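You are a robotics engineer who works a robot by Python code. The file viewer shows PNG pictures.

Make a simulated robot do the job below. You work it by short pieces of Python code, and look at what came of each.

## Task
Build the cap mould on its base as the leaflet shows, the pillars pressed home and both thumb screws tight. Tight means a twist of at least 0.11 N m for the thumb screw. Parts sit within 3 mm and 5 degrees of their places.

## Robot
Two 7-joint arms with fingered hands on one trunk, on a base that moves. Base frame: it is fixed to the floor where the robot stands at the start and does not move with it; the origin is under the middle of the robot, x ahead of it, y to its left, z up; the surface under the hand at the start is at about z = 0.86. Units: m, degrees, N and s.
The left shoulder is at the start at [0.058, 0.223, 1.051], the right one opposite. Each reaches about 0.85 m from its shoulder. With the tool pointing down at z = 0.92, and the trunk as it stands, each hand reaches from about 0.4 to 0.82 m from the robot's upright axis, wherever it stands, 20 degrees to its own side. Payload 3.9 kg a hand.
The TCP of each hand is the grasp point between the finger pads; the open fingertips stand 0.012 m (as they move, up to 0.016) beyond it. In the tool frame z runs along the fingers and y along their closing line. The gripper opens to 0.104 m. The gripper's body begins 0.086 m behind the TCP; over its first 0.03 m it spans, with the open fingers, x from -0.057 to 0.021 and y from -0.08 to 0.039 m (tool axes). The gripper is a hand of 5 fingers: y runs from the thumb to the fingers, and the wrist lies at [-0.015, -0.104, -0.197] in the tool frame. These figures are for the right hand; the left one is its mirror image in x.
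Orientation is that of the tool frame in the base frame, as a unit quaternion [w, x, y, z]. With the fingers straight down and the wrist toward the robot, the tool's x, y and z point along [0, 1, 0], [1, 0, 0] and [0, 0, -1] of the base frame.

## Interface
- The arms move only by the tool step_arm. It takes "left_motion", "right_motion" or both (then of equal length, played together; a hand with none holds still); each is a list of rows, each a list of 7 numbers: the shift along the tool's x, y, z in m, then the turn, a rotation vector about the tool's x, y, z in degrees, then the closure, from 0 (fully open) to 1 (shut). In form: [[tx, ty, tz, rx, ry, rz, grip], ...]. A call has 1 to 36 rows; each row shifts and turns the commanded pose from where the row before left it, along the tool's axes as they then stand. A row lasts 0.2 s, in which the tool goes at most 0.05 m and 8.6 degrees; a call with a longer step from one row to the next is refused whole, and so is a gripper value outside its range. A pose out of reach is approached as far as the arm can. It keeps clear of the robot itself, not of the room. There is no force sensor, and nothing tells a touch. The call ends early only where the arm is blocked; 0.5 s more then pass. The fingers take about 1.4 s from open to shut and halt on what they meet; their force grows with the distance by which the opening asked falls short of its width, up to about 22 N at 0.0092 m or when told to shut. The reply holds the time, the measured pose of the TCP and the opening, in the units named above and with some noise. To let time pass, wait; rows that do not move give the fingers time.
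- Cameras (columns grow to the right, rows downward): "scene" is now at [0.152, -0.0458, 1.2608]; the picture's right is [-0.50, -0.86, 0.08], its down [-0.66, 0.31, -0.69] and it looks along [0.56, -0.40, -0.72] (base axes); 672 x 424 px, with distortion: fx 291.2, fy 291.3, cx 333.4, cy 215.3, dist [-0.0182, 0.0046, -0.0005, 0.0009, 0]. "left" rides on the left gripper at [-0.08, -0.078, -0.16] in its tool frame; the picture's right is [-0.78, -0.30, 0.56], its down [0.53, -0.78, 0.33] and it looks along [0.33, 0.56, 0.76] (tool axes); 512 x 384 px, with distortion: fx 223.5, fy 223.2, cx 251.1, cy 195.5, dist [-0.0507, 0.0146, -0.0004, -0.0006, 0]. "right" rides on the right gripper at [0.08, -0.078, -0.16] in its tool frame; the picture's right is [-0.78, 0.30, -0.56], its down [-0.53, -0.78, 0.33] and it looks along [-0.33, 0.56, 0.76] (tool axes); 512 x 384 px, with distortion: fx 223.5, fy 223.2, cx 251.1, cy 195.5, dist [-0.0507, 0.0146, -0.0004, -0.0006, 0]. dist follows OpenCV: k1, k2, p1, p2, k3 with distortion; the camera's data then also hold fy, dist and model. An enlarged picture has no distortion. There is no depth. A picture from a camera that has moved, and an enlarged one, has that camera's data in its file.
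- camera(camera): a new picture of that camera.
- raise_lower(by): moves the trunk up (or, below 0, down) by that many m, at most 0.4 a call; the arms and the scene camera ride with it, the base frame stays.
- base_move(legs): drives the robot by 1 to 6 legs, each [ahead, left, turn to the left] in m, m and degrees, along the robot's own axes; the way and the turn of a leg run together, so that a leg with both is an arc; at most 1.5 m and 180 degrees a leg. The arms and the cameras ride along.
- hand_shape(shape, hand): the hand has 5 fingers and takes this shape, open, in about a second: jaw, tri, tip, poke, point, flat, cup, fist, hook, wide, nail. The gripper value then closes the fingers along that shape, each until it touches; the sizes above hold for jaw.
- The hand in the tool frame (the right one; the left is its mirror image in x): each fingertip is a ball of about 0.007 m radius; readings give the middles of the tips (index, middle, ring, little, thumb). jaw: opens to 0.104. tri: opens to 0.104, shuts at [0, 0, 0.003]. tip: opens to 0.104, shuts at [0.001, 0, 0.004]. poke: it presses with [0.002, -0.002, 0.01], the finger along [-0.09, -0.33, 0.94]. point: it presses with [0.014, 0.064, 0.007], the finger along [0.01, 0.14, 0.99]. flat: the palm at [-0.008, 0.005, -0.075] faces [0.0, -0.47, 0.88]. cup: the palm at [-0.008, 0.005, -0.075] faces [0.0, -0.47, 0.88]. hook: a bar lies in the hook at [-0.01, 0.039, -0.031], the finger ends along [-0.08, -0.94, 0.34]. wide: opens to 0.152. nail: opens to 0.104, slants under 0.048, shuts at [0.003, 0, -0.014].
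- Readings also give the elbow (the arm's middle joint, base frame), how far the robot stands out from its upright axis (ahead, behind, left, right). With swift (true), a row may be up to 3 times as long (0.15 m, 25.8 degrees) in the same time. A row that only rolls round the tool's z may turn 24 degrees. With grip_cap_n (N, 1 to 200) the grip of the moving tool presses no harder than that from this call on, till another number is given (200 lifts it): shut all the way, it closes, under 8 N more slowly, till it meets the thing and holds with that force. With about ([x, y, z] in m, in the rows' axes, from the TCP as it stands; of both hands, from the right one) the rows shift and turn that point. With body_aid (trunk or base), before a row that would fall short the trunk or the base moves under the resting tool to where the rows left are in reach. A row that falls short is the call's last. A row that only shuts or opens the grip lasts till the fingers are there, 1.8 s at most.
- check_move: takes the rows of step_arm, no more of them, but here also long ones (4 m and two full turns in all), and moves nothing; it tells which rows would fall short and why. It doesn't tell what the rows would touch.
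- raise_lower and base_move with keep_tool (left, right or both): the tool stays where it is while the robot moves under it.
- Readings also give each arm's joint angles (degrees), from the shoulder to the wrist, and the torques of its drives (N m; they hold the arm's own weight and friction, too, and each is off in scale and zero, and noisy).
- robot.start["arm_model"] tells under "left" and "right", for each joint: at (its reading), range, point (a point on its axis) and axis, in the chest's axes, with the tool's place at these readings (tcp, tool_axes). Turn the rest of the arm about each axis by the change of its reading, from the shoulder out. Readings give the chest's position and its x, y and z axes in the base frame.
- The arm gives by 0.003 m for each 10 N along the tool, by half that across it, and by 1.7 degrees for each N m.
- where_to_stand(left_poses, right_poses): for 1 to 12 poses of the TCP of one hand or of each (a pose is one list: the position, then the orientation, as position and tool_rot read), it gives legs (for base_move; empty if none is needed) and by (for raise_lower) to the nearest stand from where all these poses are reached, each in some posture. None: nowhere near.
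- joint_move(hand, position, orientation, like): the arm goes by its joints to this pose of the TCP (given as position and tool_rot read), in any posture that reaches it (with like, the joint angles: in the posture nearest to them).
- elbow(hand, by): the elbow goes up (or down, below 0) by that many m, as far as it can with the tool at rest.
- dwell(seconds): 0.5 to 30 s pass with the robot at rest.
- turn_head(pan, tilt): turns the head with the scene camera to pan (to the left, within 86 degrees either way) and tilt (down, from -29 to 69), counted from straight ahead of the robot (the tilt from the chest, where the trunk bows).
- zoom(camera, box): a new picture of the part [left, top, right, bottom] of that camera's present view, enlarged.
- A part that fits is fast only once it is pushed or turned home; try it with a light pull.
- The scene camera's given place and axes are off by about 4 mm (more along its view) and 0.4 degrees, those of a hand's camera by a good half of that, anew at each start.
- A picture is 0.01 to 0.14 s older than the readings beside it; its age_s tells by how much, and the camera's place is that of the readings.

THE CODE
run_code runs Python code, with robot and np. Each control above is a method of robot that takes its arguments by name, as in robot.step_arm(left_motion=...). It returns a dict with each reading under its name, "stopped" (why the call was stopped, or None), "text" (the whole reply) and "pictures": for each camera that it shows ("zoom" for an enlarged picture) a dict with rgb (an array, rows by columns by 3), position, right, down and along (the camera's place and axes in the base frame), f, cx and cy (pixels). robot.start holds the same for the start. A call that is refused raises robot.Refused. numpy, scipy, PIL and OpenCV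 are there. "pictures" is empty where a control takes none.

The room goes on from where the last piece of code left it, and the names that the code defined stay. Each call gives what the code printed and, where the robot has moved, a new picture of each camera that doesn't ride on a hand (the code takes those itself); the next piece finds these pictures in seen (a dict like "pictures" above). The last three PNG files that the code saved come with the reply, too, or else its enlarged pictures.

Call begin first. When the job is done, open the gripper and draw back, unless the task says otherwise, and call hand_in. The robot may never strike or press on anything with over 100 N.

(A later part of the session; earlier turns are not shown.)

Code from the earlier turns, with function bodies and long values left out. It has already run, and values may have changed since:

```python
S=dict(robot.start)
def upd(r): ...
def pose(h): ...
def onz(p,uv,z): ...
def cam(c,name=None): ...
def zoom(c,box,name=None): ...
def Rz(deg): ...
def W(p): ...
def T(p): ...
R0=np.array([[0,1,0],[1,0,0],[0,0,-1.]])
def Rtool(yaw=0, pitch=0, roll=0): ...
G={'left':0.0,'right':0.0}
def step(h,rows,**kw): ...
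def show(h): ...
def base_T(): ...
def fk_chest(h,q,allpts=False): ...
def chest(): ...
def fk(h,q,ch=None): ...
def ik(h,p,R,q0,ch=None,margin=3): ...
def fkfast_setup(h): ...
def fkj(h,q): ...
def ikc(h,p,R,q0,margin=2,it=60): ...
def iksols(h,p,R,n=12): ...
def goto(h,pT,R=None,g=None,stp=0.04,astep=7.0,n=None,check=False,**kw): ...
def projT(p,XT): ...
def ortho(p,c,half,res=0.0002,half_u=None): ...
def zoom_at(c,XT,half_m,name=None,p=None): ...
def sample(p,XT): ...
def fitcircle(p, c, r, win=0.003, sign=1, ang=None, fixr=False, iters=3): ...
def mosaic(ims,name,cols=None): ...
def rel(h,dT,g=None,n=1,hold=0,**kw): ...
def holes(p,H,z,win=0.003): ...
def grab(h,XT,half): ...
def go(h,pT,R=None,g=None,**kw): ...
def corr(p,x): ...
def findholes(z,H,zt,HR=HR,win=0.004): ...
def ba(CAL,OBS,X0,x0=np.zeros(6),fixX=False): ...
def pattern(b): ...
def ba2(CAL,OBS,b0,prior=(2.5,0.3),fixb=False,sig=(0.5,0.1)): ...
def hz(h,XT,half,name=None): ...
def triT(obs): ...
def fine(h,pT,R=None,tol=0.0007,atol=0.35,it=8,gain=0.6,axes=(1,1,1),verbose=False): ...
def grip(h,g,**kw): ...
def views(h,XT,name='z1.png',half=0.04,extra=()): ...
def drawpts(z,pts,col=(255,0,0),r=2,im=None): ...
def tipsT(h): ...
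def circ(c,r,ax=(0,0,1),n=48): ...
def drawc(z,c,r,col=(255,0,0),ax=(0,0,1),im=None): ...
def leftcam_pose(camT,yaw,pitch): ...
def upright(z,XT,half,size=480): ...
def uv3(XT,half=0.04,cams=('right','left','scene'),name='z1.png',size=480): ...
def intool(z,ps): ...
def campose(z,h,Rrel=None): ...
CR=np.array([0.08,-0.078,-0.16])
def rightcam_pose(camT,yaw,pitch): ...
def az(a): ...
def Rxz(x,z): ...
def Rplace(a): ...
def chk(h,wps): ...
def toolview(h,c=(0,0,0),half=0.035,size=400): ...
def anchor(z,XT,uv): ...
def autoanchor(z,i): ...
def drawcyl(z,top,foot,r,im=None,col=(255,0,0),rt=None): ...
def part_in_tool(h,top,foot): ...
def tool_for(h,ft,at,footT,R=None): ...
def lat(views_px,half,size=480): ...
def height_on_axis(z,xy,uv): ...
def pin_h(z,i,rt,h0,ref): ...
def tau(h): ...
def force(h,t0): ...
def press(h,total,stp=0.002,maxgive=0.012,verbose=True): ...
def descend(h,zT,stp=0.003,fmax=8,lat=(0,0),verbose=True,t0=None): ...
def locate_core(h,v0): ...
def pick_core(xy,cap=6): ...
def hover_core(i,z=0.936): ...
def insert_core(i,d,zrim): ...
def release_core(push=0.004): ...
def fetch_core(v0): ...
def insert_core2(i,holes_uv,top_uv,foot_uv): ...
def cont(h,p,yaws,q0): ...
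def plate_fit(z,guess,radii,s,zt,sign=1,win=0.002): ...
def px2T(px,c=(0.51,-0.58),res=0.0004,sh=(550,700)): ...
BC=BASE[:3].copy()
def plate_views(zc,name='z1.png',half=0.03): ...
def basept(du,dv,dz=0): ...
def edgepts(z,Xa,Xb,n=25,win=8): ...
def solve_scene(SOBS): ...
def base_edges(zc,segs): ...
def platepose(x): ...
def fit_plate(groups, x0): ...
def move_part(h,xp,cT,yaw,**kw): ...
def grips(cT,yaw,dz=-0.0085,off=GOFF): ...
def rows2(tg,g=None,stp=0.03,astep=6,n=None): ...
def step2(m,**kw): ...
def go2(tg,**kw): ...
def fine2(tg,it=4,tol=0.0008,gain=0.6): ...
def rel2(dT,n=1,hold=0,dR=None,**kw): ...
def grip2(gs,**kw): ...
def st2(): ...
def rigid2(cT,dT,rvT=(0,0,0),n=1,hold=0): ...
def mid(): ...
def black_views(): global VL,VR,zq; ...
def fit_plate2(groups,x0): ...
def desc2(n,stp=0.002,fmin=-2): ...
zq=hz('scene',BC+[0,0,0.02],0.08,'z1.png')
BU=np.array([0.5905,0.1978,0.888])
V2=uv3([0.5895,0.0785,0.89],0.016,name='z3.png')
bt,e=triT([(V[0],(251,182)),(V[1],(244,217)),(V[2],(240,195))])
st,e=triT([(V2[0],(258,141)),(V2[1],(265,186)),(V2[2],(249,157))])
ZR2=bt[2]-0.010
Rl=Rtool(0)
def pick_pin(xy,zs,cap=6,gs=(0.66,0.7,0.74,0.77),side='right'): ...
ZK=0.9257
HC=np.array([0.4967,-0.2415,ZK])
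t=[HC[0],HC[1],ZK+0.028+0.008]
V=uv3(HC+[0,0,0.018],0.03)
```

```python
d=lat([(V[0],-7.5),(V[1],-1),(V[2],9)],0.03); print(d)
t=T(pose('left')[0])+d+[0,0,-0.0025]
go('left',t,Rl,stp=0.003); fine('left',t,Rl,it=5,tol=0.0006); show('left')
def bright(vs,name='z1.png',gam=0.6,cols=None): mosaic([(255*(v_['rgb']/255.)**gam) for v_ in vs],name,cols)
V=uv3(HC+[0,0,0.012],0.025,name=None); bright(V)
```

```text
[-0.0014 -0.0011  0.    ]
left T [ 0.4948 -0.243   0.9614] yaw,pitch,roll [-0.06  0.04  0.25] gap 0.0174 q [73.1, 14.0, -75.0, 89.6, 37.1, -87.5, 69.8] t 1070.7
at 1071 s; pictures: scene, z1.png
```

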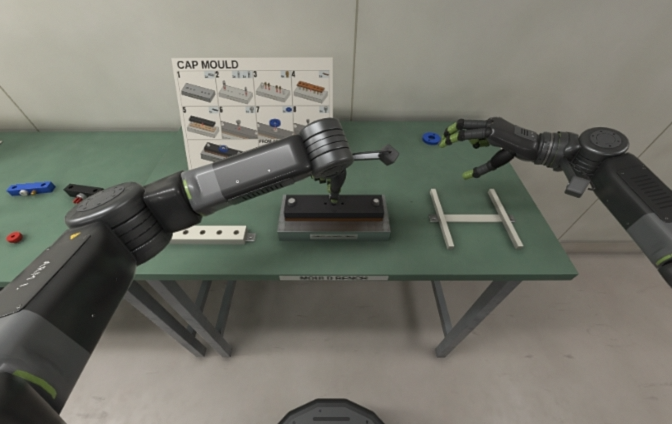

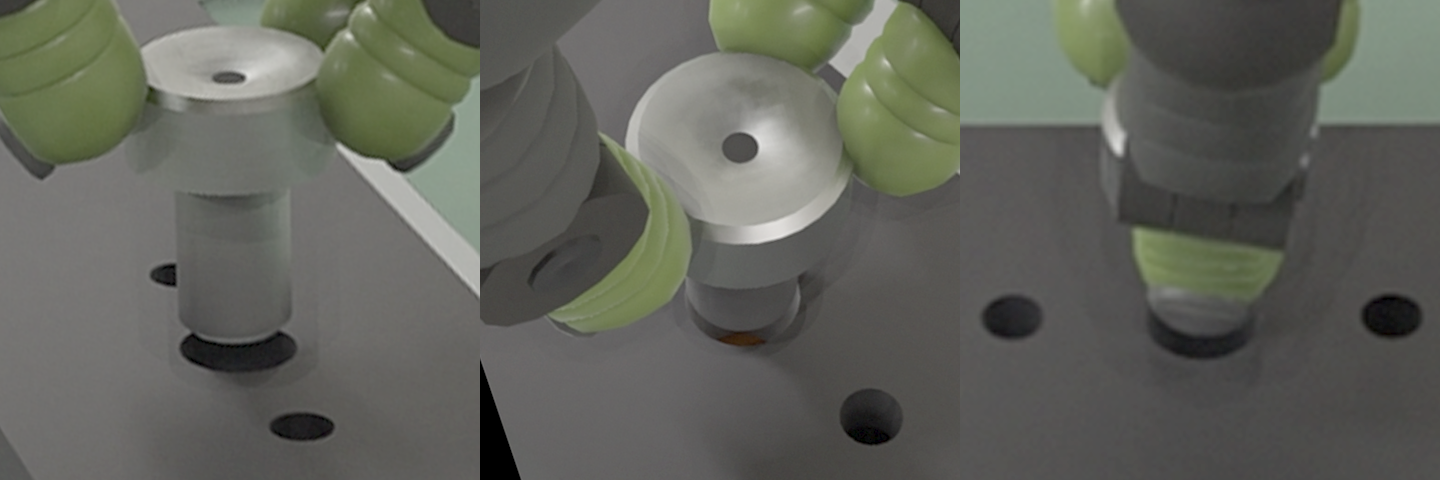

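```python
rel('left',[0.0003,0,-0.001],hold=1)
ok=descend('left',ZK+0.0125,0.0022,4); print(ok)
V=uv3(HC+[0,0,0.008],0.025,name=None); bright(V)
```

```text
0 [ 495.  -243.8  958. ] lag -0.2 F [0.1 0.2 0.2] 0.0174
1 [ 495.9 -242.6  956.2] lag 0.0 F [ 0.4  0.1 -0. ] 0.0174
2 [ 496.3 -242.9  953.1] lag -1.1 F [-0.2  0.1  0.4] 0.0174
3 [ 497.  -243.3  952.1] lag -0.1 F [ 0.9 -0.2 -0.6] 0.0172
4 [ 495.5 -243.3  949.7] lag -0.5 F [-0.2  0.4  0.6] 0.0157
5 [ 495.5 -244.2  946.3] lag -1.9 F [ 0.8  0.3 -0.3] 0.0157
6 [ 495.4 -242.5  945.2] lag -1.0 F [ 0.9 -0.2 -0.1] 0.0166
7 [ 495.3 -243.1  943.5] lag -0.7 F [0.4 0.2 0.3] 0.0166
8 [ 495.9 -243.2  941.3] lag -0.9 F [-0.1  0.5  0.8] 0.0166
9 [ 494.5 -243.5  939.3] lag -0.9 F [ 1.2  0.9 -0. ] 0.0166
10 [ 495.5 -243.5  938.2] lag 0.0 F [3.3 0.7 1. ] 0.0167
True
at 1078 s; pictures: scene, z1.png
```

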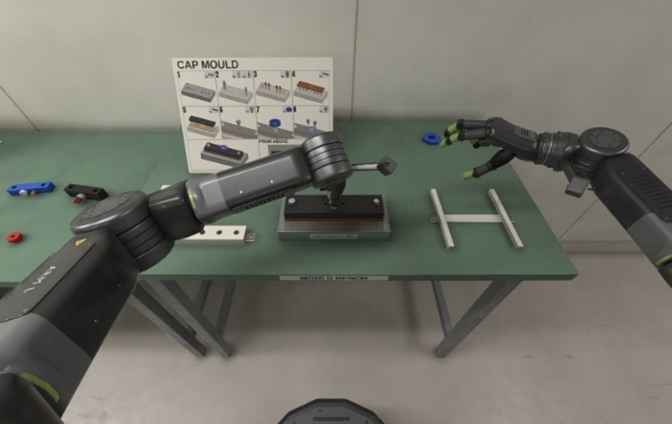

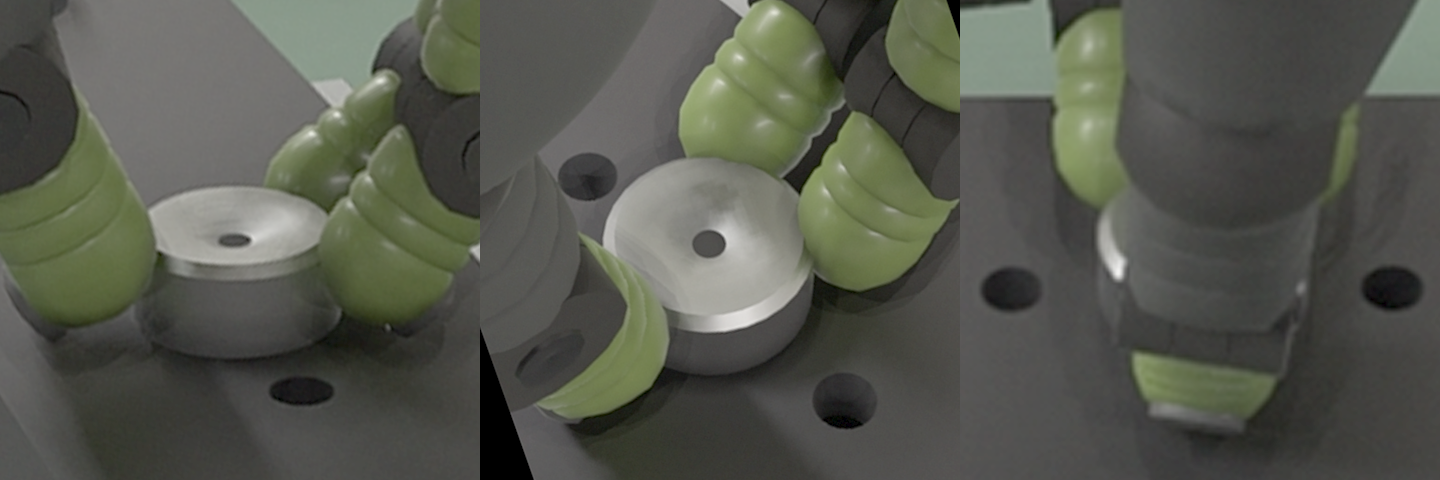

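```python
t0=tau('left'); rel('left',[0,0,-0.003],n=2,hold=1); print(np.round(force('left',t0),1)); rel('left',[0,0,0.0045],n=2)
step('left',[[0,0,0,0,0,0,g] for g in (0.8,0.75,0.7,0.65,0.6,0.6)]); rel('left',[0,0,0.02],n=4); go('left',[0.44,-0.02,1.05],Rl)
go('right',[0.45,-0.56,1.05],Rtool(10,10))
upd(robot.base_move(legs=[[0.10,-0.12,0]])); print(base_T()); upd(robot.dwell(seconds=0.5))
upd(robot.turn_head(pan=-10,tilt=40))
RG=np.array([0.836,-0.55,0.8697])
zr=hz('scene',RG,0.05); o=ortho(zr,RG,0.05,0.0002); print(RG); mosaic([zr,o],'z1.png')
```

```text
[-0.2  0.1  4.6]
(array([ 0.0515, -0.3499]), -0.3999999999999986)
[ 0.836  -0.55    0.8697]
at 1091 s; pictures: scene, z1.png
```

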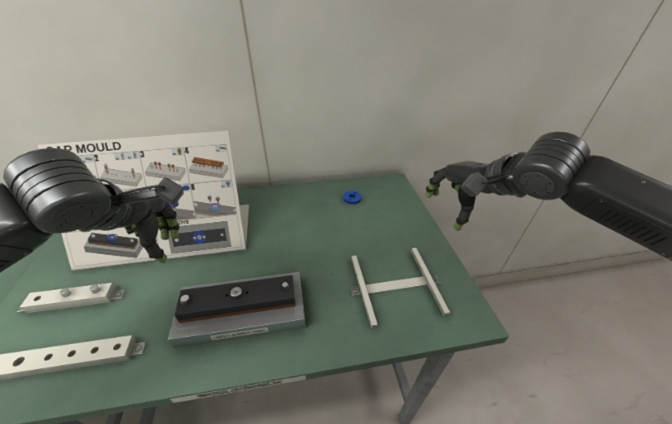

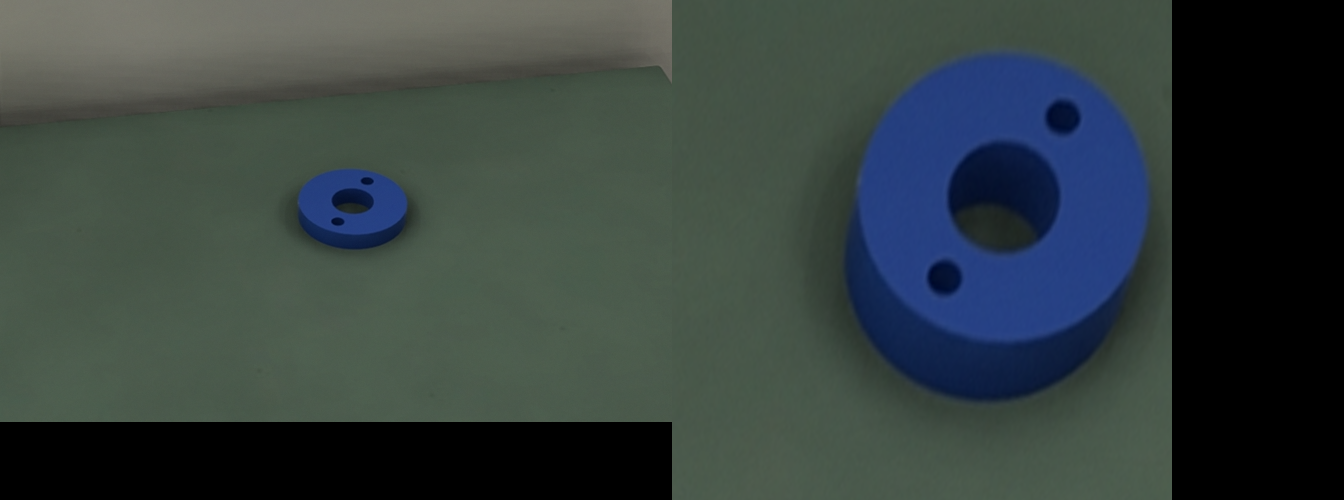

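```python
RG=np.array([0.8466,-0.5664,0.8697])
upd(robot.base_move(legs=[[0.02,-0.02,25]])); print(base_T()); upd(robot.dwell(seconds=0.5)); show('right'); show('left')
upd(robot.turn_head(pan=-35,tilt=40))
Rr=Rtool(5)
chk('right',[([RG[0],RG[1],0.96],Rr),([RG[0],RG[1],0.871],Rr)])
```

```text
(array([ 0.0739, -0.3654]), 24.7)
right T [ 0.6649 -0.4559  1.0498] yaw,pitch,roll [35.46 10.21  0.33] gap 0.0807 q [72.0, 75.4, -64.4, 113.9, 65.3, -56.4, 32.3] t 1093.6
left T [0.4228 0.0326 1.0488] yaw,pitch,roll [25.32  0.01  0.16] gap 0.0418 q [74.7, 52.8, -62.3, 116.9, 55.4, -88.1, 57.3] t 1093.6
every row is in reach
at 1095 s; pictures: scene
```

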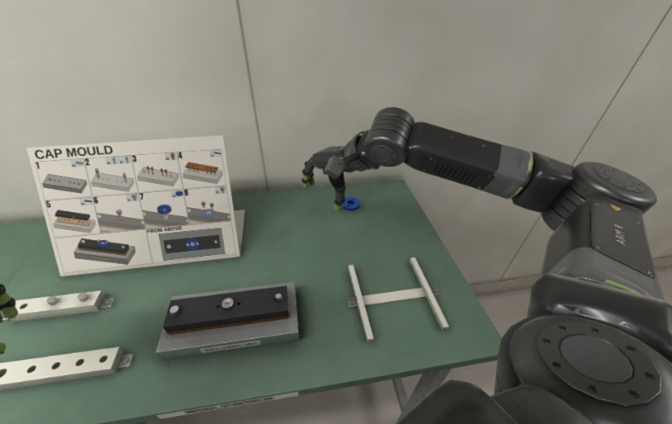

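```python
go('right',[RG[0],RG[1],0.96],Rr,g=0.25); go('right',[RG[0],RG[1],0.915],Rr,stp=0.015); upd(robot.dwell(seconds=0.5)); show('right')
def ring_fit(z,c,a,zt,win=0.003):
    c0,r0,e0=fitcircle(z,[c[0],c[1],zt],0.0113,win,0,ang=np.arange(0,360,5))
    hs=[fitcircle(z,c0+s*0.02*az(a),0.0033,0.002,1) for s in(1,-1)]
    d=hs[0][0]-hs[1][0]
    return (hs[0][0]+hs[1][0])/2,np.degrees(np.arctan2(d[1],d[0])),np.linalg.norm(d),c0,r0,[round(h[1]*2000,2) for h in hs],[round(h[2],3) for h in hs]
z=hz('right',RG,0.04); print(ring_fit(z,RG,-36.4,RG[2]))
o=ortho(z,RG,0.05,0.0002); mosaic([z,o],'z1.png')
```

```text
right T [ 0.8492 -0.5653  0.9164] yaw,pitch,roll [4.94 0.16 0.02] gap 0.0807 q [69.0, 54.1, -67.8, 58.5, 60.3, -52.8, 28.3] t 1098.4
(array([ 0.8485, -0.5668,  0.8697]), np.float64(-36.27446081499697), np.float64(0.04019473497689758), array([ 0.8485, -0.5668,  0.8697]), np.float64(0.011355338060747079), [np.float64(7.12), np.float64(7.13)], [0.002, 0.0])
at 1098 s; pictures: scene, z1.png
```

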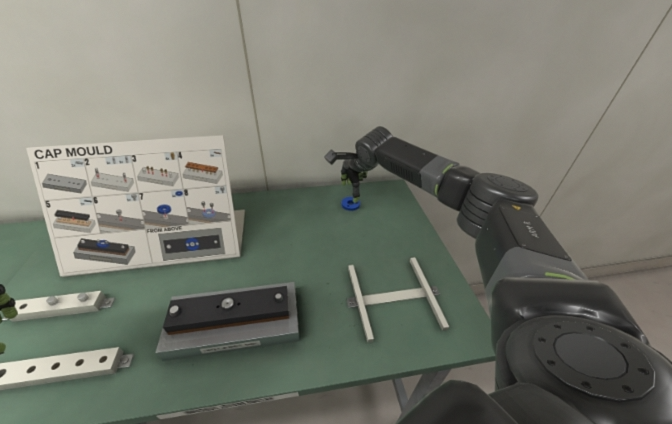

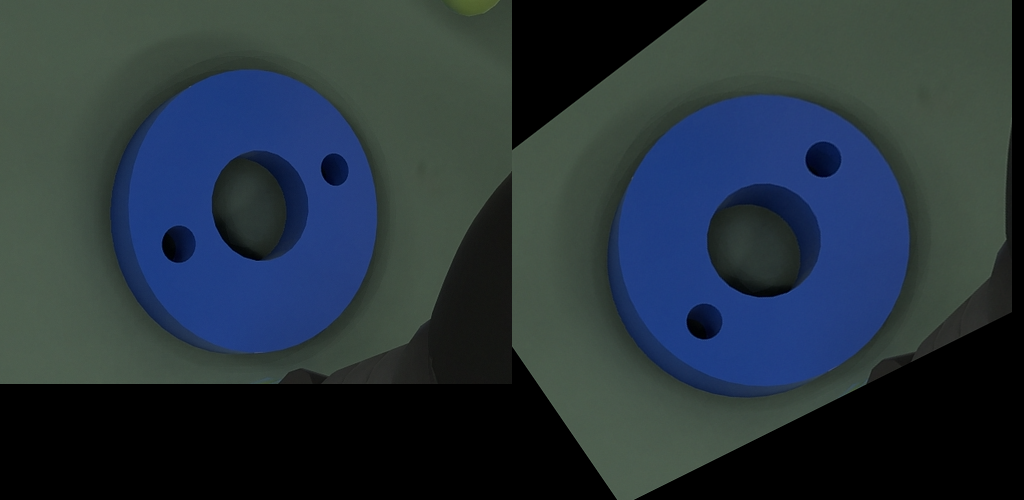

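```python
t=[0.848,-0.5663,0.878]
go('right',t,Rr,g=0.32,stp=0.008); fine('right',t,Rr,it=4,tol=0.0007); rel('right',[0,0,-0.002],hold=1); show('right')
descend('right',0.868,0.0012,2.0)
zt=T(pose('right')[0])[2]; print('touch',zt)
rel('right',[0,0,0.001],hold=1)
step('right',[[0,0,0,0,0,0,g] for g in (0.35,0.38,0.41,0.43)],grip_cap_n=8); grip('right',1.0,grip_cap_n=8); show('right'); print([S['right_fingertips'][i] for i in(0,1,4)])
ta=toolview('right',(0,0,0.005),0.05,500); t0=tau('right')
rel('right',[0,0,0.012],n=4,hold=2); print(np.round(T(pose('right')[0])*1000,1),np.round(force('right',t0),1),S['right_finger_gap'])
tb=toolview('right',(0,0,0.005),0.05,500); pt=T(pose('right')[0]); sb=upright(hz('scene',pt,0.05),pt,0.05,500)
mosaic([ta,tb,sb],'z1.png')
```

```text
right T [ 0.8476 -0.567   0.877 ] yaw,pitch,roll [ 5.19 -0.16 -0.02] gap 0.0677 q [65.3, 52.1, -67.6, 54.9, 60.1, -48.4, 27.4] t 1104.2
0 [ 848.7 -565.9  874.9] lag -1.0 F [ 1.1  0.8 -0.7] 0.0677
1 [ 848.5 -566.3  874.5] lag -0.2 F [-0.1 -0.1  0.5] 0.0677
2 [ 848.4 -565.3  874.9] lag 1.3 F [ 0.7  0.7 -0.7] 0.0677
3 [ 847.6 -566.3  871.9] lag -0.6 F [ 0.4  0.3 -1.2] 0.0677
4 [ 848.8 -565.8  871.6] lag 0.2 F [-0.1  0.1  2.6] 0.0678
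touch 0.8716
right T [ 0.8488 -0.5664  0.8717] yaw,pitch,roll [ 5.19 -0.07 -0.09] gap 0.0518 q [64.8, 51.8, -67.5, 54.4, 59.9, -47.8, 27.4] t 1111.0
[[0.0086, 0.0326, 0.0042], [-0.0096, 0.0329, 0.004], [0.0008, -0.0348, 0.0028]]
[ 847.9 -565.5  885. ] [ 1.4  0.1 -3.2] 0.0507
at 1113 s; pictures: scene, z1.png
```

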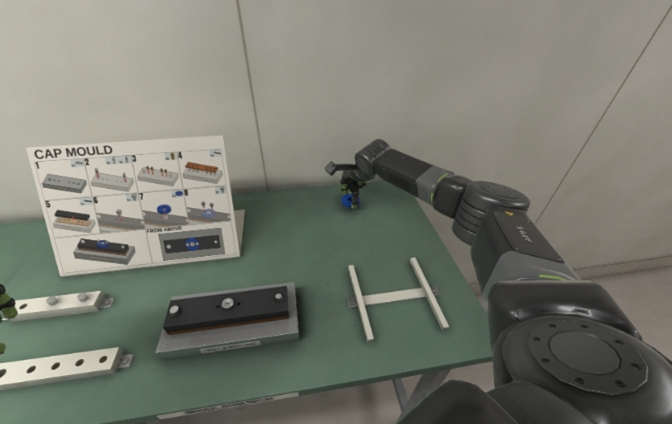

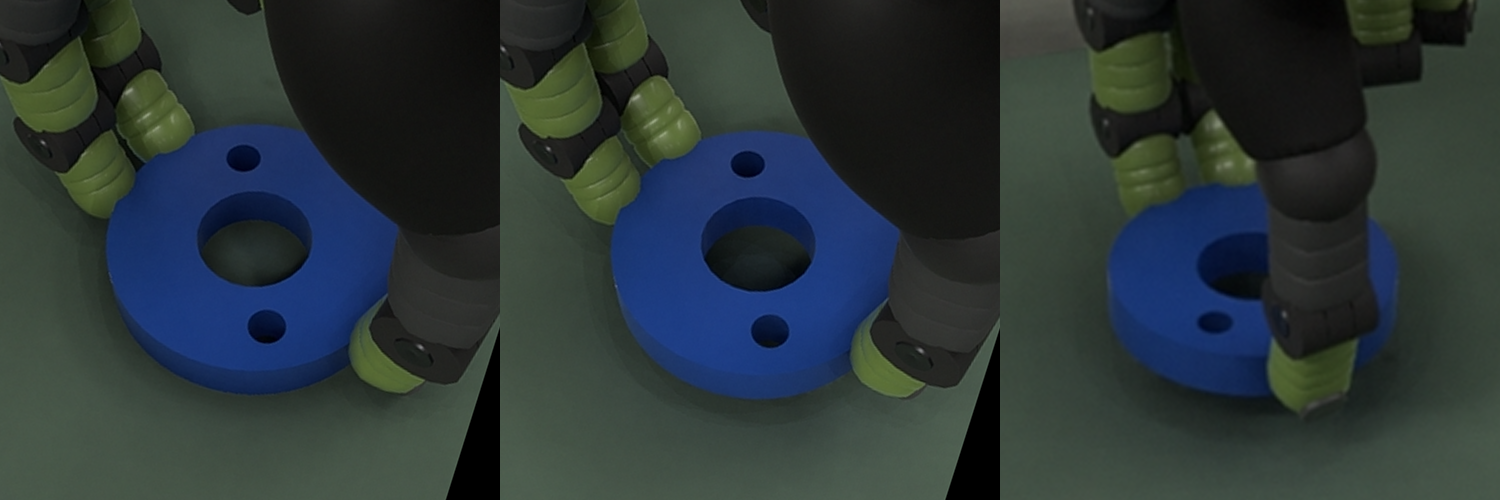

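```python
go('right',[0.70,-0.50,0.90],Rtool(5),stp=0.02); go('right',[0.62,-0.42,0.975],Rtool(0),stp=0.02,astep=3)
upd(robot.base_move(legs=[[-0.045,0.13,-24.7]])); print(base_T()); upd(robot.dwell(seconds=0.5)); show('right'); show('left')
upd(robot.turn_head(pan=0,tilt=48))
Rr2=Rtool(5.19-54.2)
go('right',[HC[0],HC[1]-0.03,0.975],Rr2,stp=0.02,astep=3); show('right')
upd(robot.hand_shape(shape='fist',hand='left')); G['left']=0
go('left',[0.50,0.06,1.05],Rtool(-70,45)); 
t=[HC[0],HC[1],0.956]; go('right',t,Rr2,stp=0.008); fine('right',t,Rr2,it=2); upd(robot.dwell(seconds=0.5)); show('right')
V=uv3(HC+[0,0,0.02],0.045,name=None); bright(V,gam=0.7)
```

```text
(array([ 0.0027, -0.2478]), 0.5)
right T [ 0.4772 -0.52    0.9765] yaw,pitch,roll [-24.59   0.05   0.11] gap 0.0504 q [67.4, 57.7, -67.7, 118.8, 43.2, -91.8, 80.0] t 1119.9
left T [ 0.4845 -0.0274  1.0476] yaw,pitch,roll [ 1.02 -0.03  0.16] gap 0.0418 q [74.7, 52.9, -62.3, 117.0, 55.4, -88.1, 57.3] t 1119.9
right T [ 0.4968 -0.2705  0.9737] yaw,pitch,roll [-48.74  -0.2    0.16] gap 0.0504 q [91.4, 9.1, -96.2, 89.3, 61.4, -106.9, 126.8] t 1125.0
right T [ 0.497  -0.2409  0.9577] yaw,pitch,roll [-49.21   0.02   0.11] gap 0.0501 q [92.0, 3.4, -100.2, 84.2, 63.5, -104.1, 129.3] t 1133.8
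at 1134 s; pictures: scene, z1.png
```

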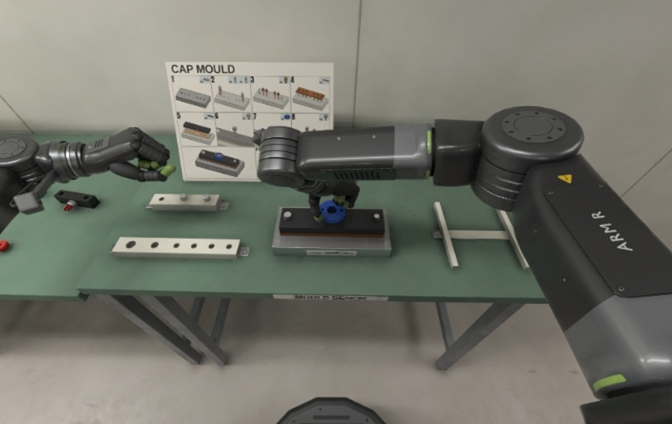

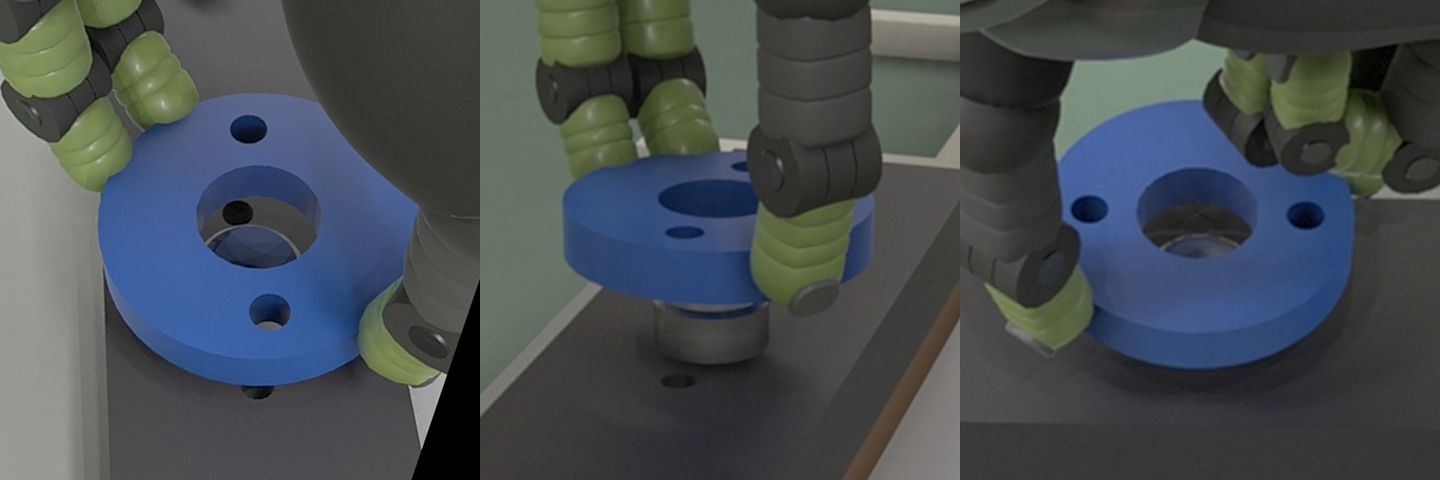

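```python
def kp(du,dv,dz=0): return HC+Rz(-0.4)@np.array([du,dv,dz])
groups=[dict(z=V[0],sig=1.0,obs=[('p',(0,0,0),(259,216.5)),('p',(0,.02,0),(270,311.5)),('p',(0,-.02,0),(248.5,129)),('f',kp(0,-.02),(237.5,212.5)),('fl',[kp(.029,.03),kp(.029,-.03)],[(110,479),(106,300)]),('fl',[kp(-.029,.03),kp(-.029,-.03)],[(410,388),(421,450)])]),
 dict(z=V[1],sig=1.5,obs=[('p',(0,.02,0),(205,232.5)),('p',(0,0,0),(238,198.5)),('f',kp(0,.02),(198,381))]),
 dict(z=V[2],sig=0.7,obs=[('p',(0,0,0),(237,212.5)),('p',(0,.02,0),(129.5,209)),('p',(0,-.02,0),(345,215.5)),('fl',[kp(.029,.03),kp(.029,-.03)],[(400,199),(479,200)]),('fl',[kp(-.029,.03),kp(-.029,-.03)],[(0,421),(479,424)])])]
xp,e,rms,sd=fit_plate2(groups,np.r_[HC*1e3+[0,0,30],0,0,0]); print(xp,rms,sd);print(e); print(HC)
im=[]
c,Rm=platepose(xp)
for g,ee in zip(groups,e):
    q=corr(g['z'],ee); im.append(drawc(q,c,0.029,ax=Rm[:,2]))
mosaic(im,'z1.png')
```

```text
[ 494.8421 -240.6264  954.9309   -1.011    -0.517     0.4858] 0.9494667093619098 [    0.1598     0.3431     0.2567   740.8774 87378.4288     5.5677]
[[-1.3059 -0.1195 -0.4033  0.0025  0.0672  0.0198]
 [ 1.3489 -0.3823 -0.0292 -0.0214 -0.0592  0.0109]
 [-0.1074  0.2527 -0.2904  0.0033  0.0315  0.0578]]
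[ 0.4967 -0.2415  0.9257]
at 1134 s; pictures: z1.png
```

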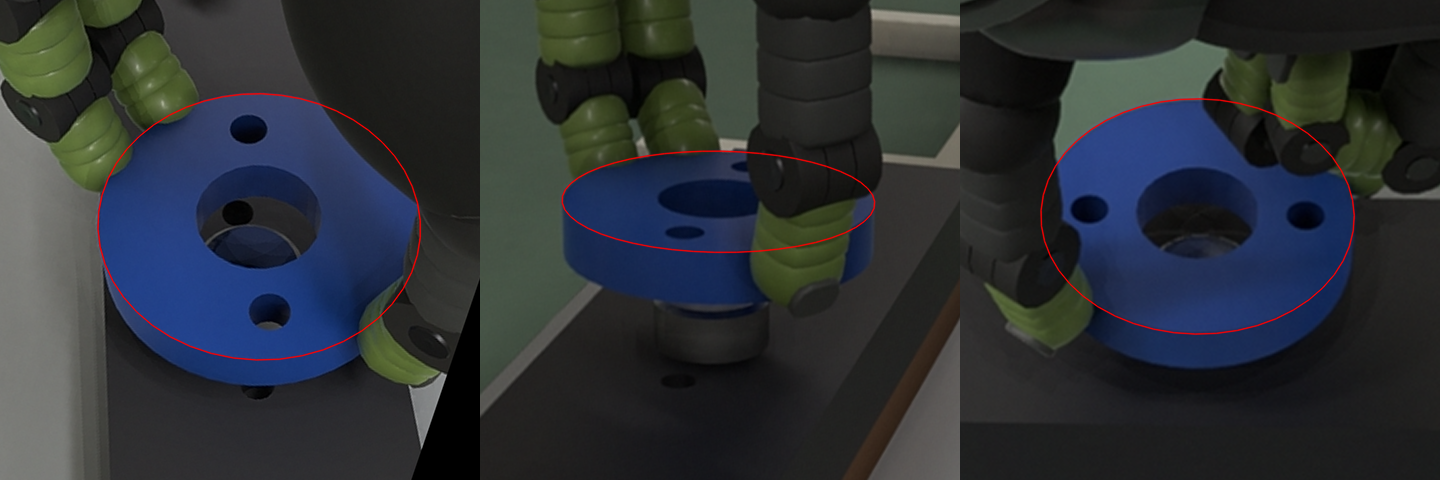

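```python
xp[4]=0;xp[5]=0
pn,Rn=move_part('right',xp,HC+[0,0,0.022],-0.4,stp=0.003,astep=1); fine('right',pn,Rn,it=5,tol=0.0006); show('right')
V=uv3(HC+[0,0,0.016],0.03,name=None); bright(V,gam=0.7)
```

```text
right T [ 0.4984 -0.2419  0.9508] yaw,pitch,roll [-48.74   0.22  -0.04] gap 0.0501 q [91.3, 3.2, -100.7, 83.5, 62.7, -103.3, 128.7] t 1135.5
at 1135 s; pictures: scene, z1.png
```

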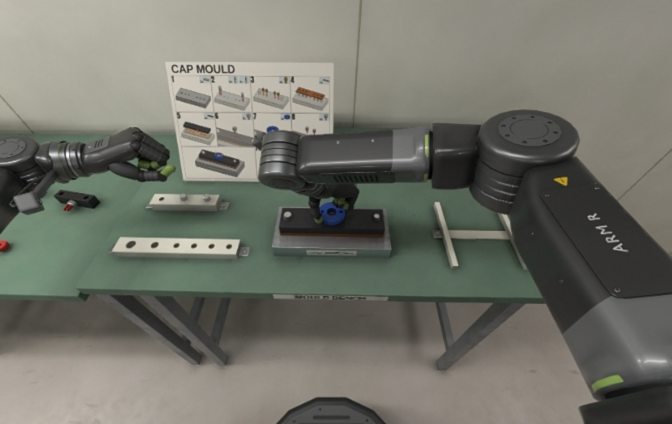

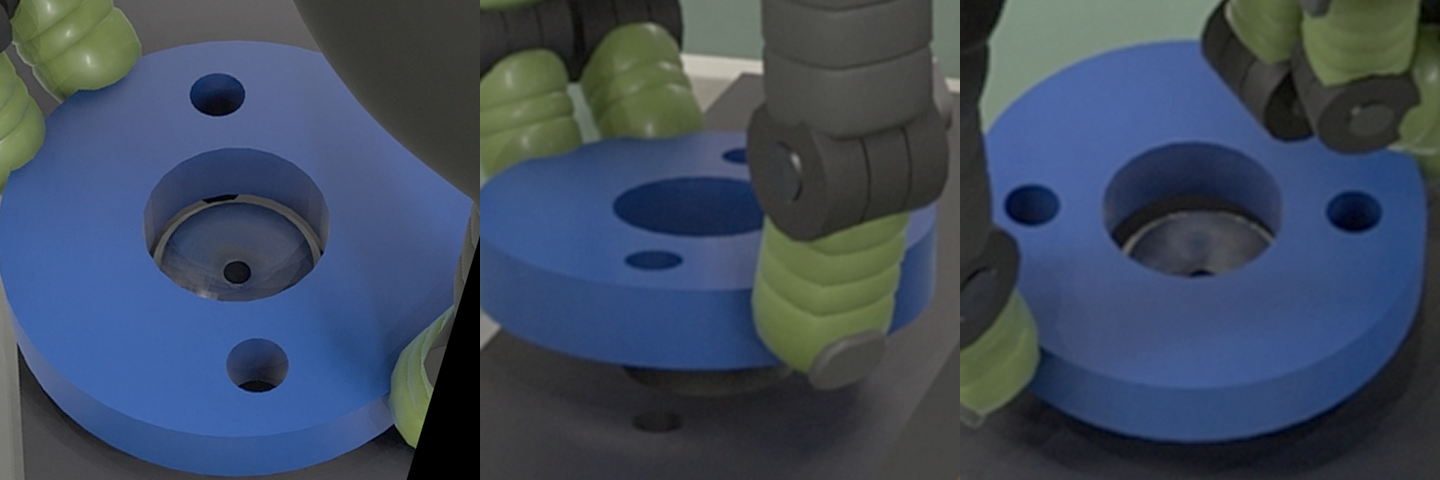

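```python
t=T(pose('right')[0])+[0,-0.001,-0.001]; fine('right',t,Rn,it=4,tol=0.0005); show('right')
ok=descend('right',ZK+0.012,0.0018,4.5); print(ok)
V=uv3(HC+[0,0,0.010],0.033,name=None); bright(V,gam=0.7)
```

```text
right T [ 0.4977 -0.2419  0.9509] yaw,pitch,roll [-48.16   0.2    0.43] gap 0.0504 q [91.3, 3.8, -100.6, 84.4, 62.3, -102.9, 128.8] t 1137.6
0 [ 498.9 -242.3  948.4] lag -0.8 F [-0.4 -0.3  1.2] 0.0504
1 [ 498.2 -242.6  946.4] lag -1.2 F [-0.1 -0.3  0.5] 0.0504
2 [ 499.  -241.9  945.3] lag -0.6 F [-0.6 -0.3  0.8] 0.0504
3 [ 498.8 -241.9  944.1] lag -0.2 F [-0.6 -0.4  1.1] 0.0504
4 [ 499.6 -241.4  941.7] lag -0.9 F [ 0.4 -0.3 -0. ] 0.0504
5 [ 498.7 -241.3  939.5] lag -1.5 F [-0.1 -0.3  0.4] 0.0504
6 [ 500.4 -241.6  938.5] lag -0.8 F [0.4 0.  0.3] 0.0504
7 [ 500.5 -242.1  938.3] lag 0.6 F [0.5 0.3 2.6] 0.0504
True
at 1142 s; pictures: scene, z1.png
```

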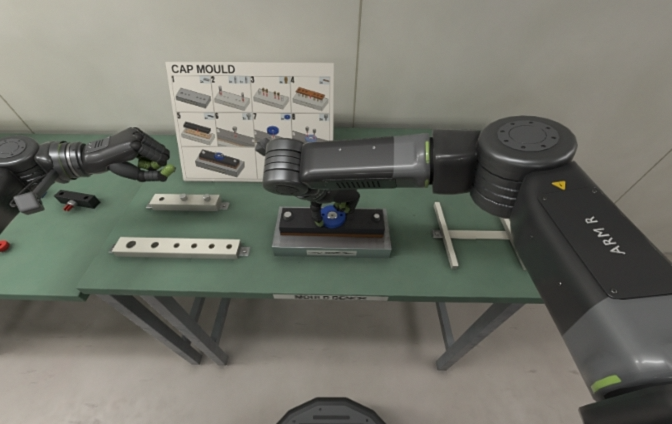

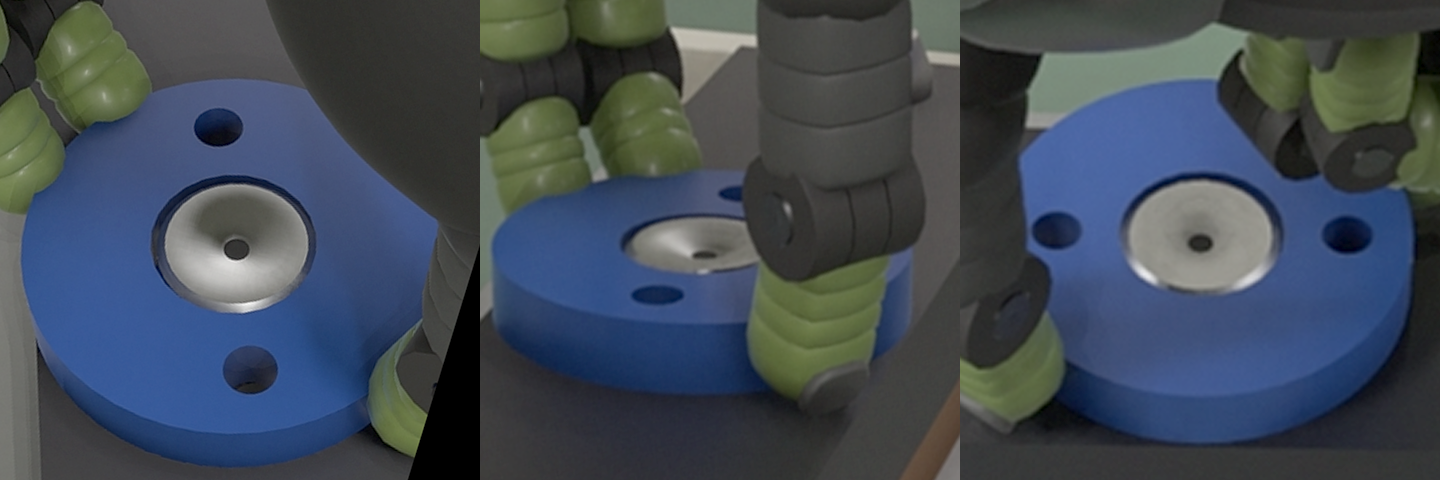

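```python
rel('right',[-0.001,0,0.001],hold=1)
step('right',[[0,0,0,0,0,0,g] for g in (0.55,0.51,0.48,0.45,0.42,0.39,0.35,0.33,0.33)])
rel('right',[0,0,0.02],n=4); rel('right',[0,0,0.03],n=2)
Rv=Rtool(0,0); pv=T(W(HC+[0,0,0.22])-Rv@CR); print(pv)
go('right',pv,Rv); upd(robot.dwell(seconds=0.5))
z=hz('right',HC+[0,0,0.01],0.035); print(ring_fit(z,HC,89.6,ZK+0.01,0.001))
o=ortho(z,HC+[0,0,0.01],0.035,0.0001); mosaic([255*(o/255.)**0.6],'z1.png')
```

```text
[ 0.5747 -0.3215  0.9857]
(array([ 0.4962, -0.241 ,  0.9357]), np.float64(89.65508092170815), np.float64(0.04013077055819073), array([ 0.4962, -0.241 ,  0.9357]), np.float64(0.011347265908796483), [np.float64(7.1), np.float64(7.11)], [0.002, 0.001])
at 1149 s; pictures: scene, z1.png
```

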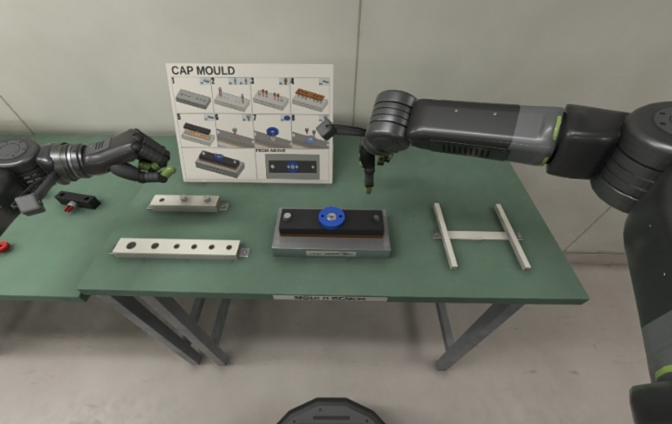

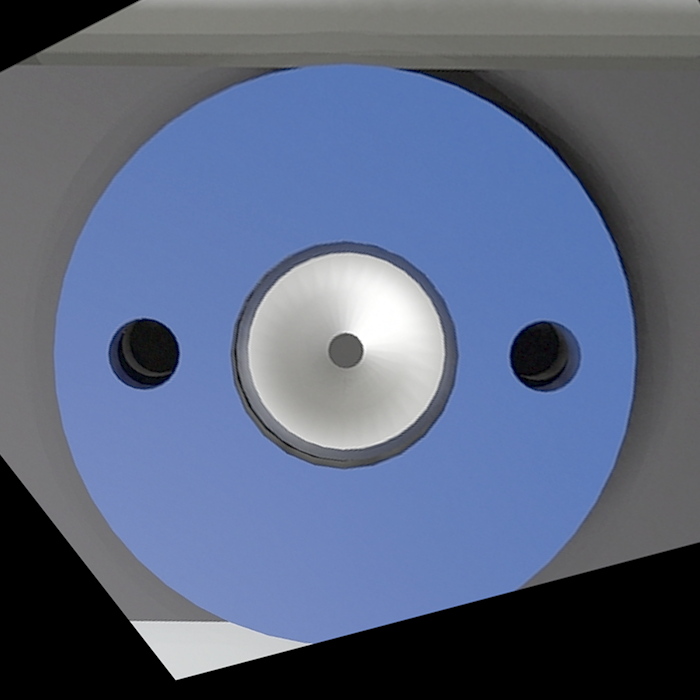

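```python
go('right',[0.51,-0.40,1.05],Rtool(40,25))
go('left',[0.46,0.08,1.05],Rtool(-20,10)); upd(robot.hand_shape(shape='tri',hand='left')); G['left']=0
upd(robot.base_move(legs=[[-0.005,-0.11,0]])); print(base_T()); upd(robot.dwell(seconds=0.5))
upd(robot.turn_head(pan=10,tilt=50))
go('right',[0.54,-0.49,1.02],Rtool(68,50)); show('right')
S1=np.array([0.5897,0.138,0.8975]); S2=np.array([0.5893,0.0777,0.8975])
go('left',[S2[0],S2[1],0.99],Rl,g=0.62); go('left',[S2[0],S2[1],0.925],Rl,stp=0.015); upd(robot.dwell(seconds=0.5)); show('left')
V=uv3(S2-[0,0,0.006],0.016,name=None); mosaic([drawcyl(v_,S2,S2-[0,0,0.014],0.008) for v_ in V],'z1.png')
c_,C_=chest()
for i_,s in enumerate((0.02,-0.02)):
    p=C_.T@(W(kp(0,s,0.022))-c_); q,ok=ikc('left',p,R0,S['left_joint angles'])
    a=cont('left',p,range(0,200,5),q); b=cont('left',p,range(0,-200,-5),q); print(p,b[-1][0],a[-1][0])
```

```text
(array([ 0.0034, -0.3573]), 0.6000000000000014)
right T [ 0.5403 -0.4906  1.0191] yaw,pitch,roll [68.28 49.93  0.11] gap 0.0705 q [97.1, 49.6, -127.2, 84.4, 40.6, 44.9, 46.0] t 1161.1
left T [0.5883 0.0792 0.9234] yaw,pitch,roll [ 0.04 -0.03  0.16] gap 0.0407 q [57.7, 55.7, -52.7, 73.1, 62.5, -56.5, 12.4] t 1165.5
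[ 0.527   0.1322 -0.2542] -195 130
[ 0.5263  0.0922 -0.2543] -195 130
at 1166 s; pictures: scene, z1.png
```

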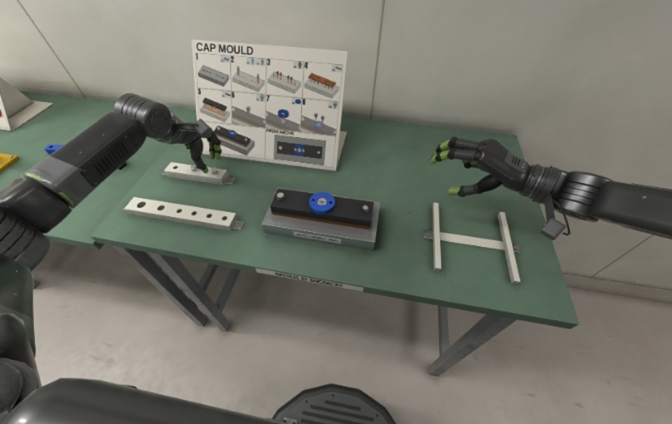

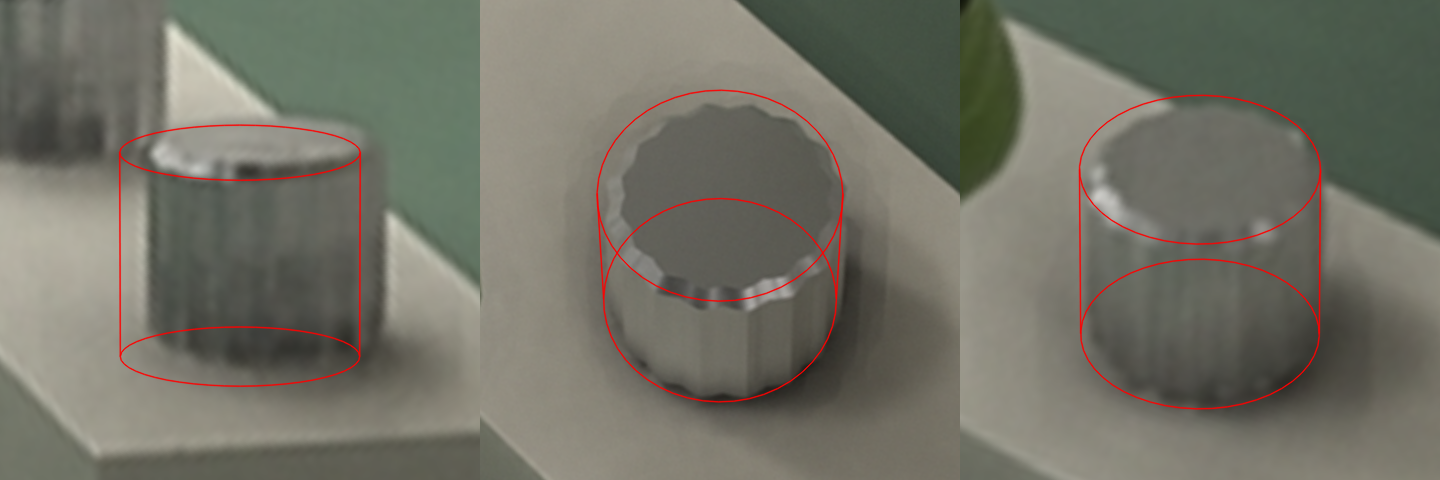

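```python
pick_pin([0.5893,0.0773],ZR2+0.0003,cap=6,gs=(0.72,0.76,0.79,0.82))
```

```text
left T [0.589  0.0773 0.8957] yaw,pitch,roll [-0.12 -0.12  0.23] gap 0.0359 q [56.3, 54.7, -54.8, 71.0, 62.5, -52.7, 12.3] t 1168.2
left T [0.5893 0.0771 0.8957] yaw,pitch,roll [-0.12 -0.12  0.23] gap 0.0252 q [56.3, 54.7, -54.8, 71.0, 62.5, -52.6, 12.3] t 1171.3
[[-0.0077, 0.0207, 0.0039], [0.0094, 0.0217, 0.0038], [-0.0007, -0.0126, 0.0012]]
[589.3  76.1 904. ] [-1.3 -0.  -0.7] 0.0169
[589.7  76.9 911.5] [-0.4  0.  -1.7] 0.0014
[589.5  76.1 921. ] [-1.1  0.4 -1. ] 0.0
[[-0.0085, -0.0011, 0.0032], [0.0089, 0.0021, 0.0034], [0.0007, -0.0061, 0.0028]]
at 1180 s; pictures: scene, z1.png
```

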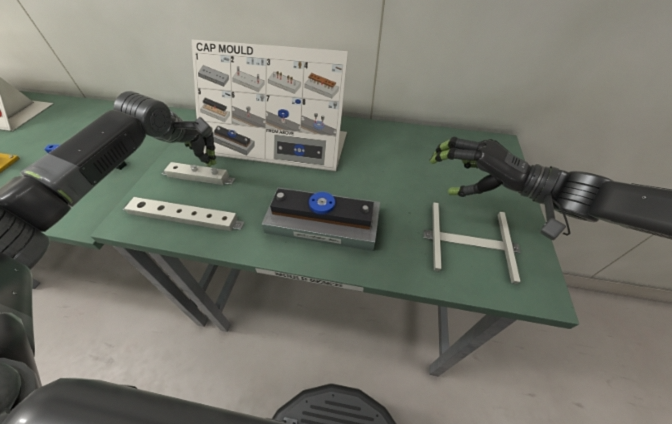

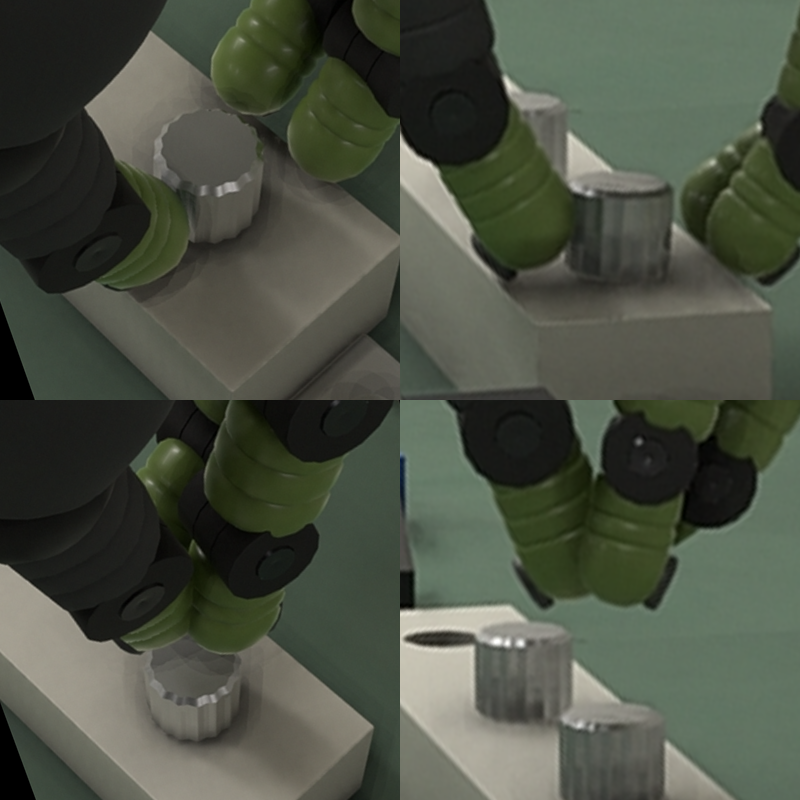

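```python
upd(robot.dwell(seconds=0.5)); show('left'); show('right'); print(G)
def grab_screw(xy,zs,cap=6):
    t=[xy[0],xy[1],zs+0.0138]
    go('left',[t[0],t[1],t[2]+0.03],Rl,stp=0.015); grip('left',0.70); grip('left',0.70)
    go('left',t,Rl,stp=0.008); fine('left',t,Rl,it=6,tol=0.0006); show('left')
    step('left',[[0,0,0,0,0,0,g] for g in (0.74,0.77,0.8,0.83)],grip_cap_n=cap); grip('left',1.0,grip_cap_n=cap); show('left'); print([S['left_fingertips'][i] for i in(0,1,4)])
    mosaic([toolview('left',(0,0,0.01),0.03),upright(hz('right',t,0.035),t,0.03,400)],'z1.png')
grab_screw([0.5893,0.0773],ZR2)
```

```text
left T [0.5882 0.0766 0.9261] yaw,pitch,roll [-0.12 -0.12  0.23] gap 0.0 q [58.7, 55.8, -53.8, 73.0, 63.1, -56.6, 12.5] t 1182.8
right T [ 0.5413 -0.491   1.0191] yaw,pitch,roll [68.02 49.88  0.07] gap 0.0705 q [97.2, 49.7, -127.2, 84.7, 40.7, 44.6, 45.8] t 1182.8
{'left': 1.0, 'right': 0.33}
left T [0.589  0.0773 0.8968] yaw,pitch,roll [-0.06  0.23  0.12] gap 0.0307 q [55.9, 54.6, -53.9, 71.2, 62.1, -52.9, 12.2] t 1189.2
left T [0.59   0.0763 0.8986] yaw,pitch,roll [-0.06  0.23  0.12] gap 0.0087 q [55.9, 54.7, -53.9, 71.2, 62.1, -53.0, 12.2] t 1192.3
[[-0.0076, 0.0111, 0.0038], [0.009, 0.0111, 0.0043], [0.0007, -0.0127, 0.003]]
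at 1192 s; pictures: scene, z1.png
```

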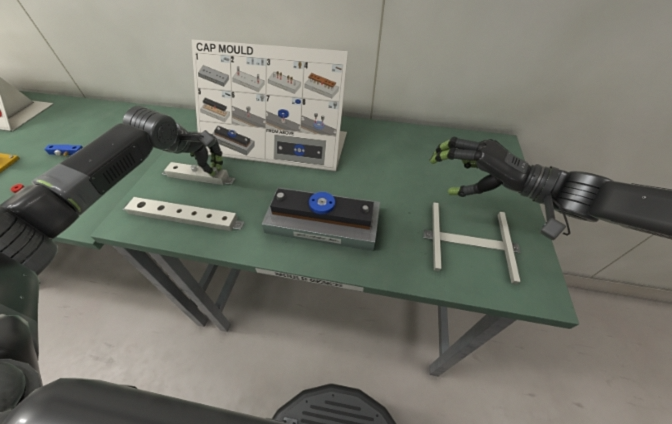

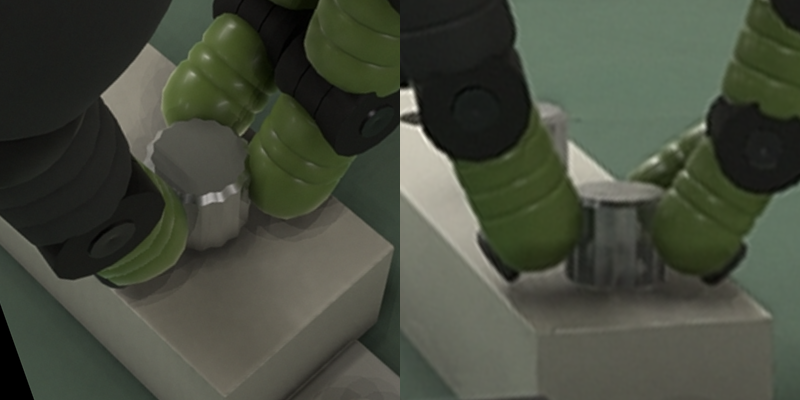

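```python
def lift_screw():
    t0=tau('left')
    for k in range(3):
        rel('left',[0,0,0.008],n=3); print(np.round(T(pose('left')[0])*1000,1),np.round(force('left',t0),1),S['left_finger_gap'])
    rel('left',[0,0,0.006],n=2,hold=1); print([S['left_fingertips'][i] for i in(0,1,4)])
    pt=T(pose('left')[0])-[0,0,0.012]
    mosaic([toolview('left',(0,0,0.01),0.03),upright(hz('right',pt,0.035),pt,0.03,400),upright(hz('scene',pt,0.035),pt,0.03,400)],'z1.png')
lift_screw()
```

```text
[588.5  75.3 905.4] [ 0.4  0.4 -1.2] 0.0087
[589.4  77.  914.1] [-0.4  0.5 -0.3] 0.0087
[589.4  77.3 921.4] [ 1.3  0.2 -1.8] 0.0087
[[-0.0092, 0.0108, 0.0039], [0.009, 0.0111, 0.0043], [-0.0005, -0.0123, 0.0033]]
at 1196 s; pictures: scene, z1.png
```

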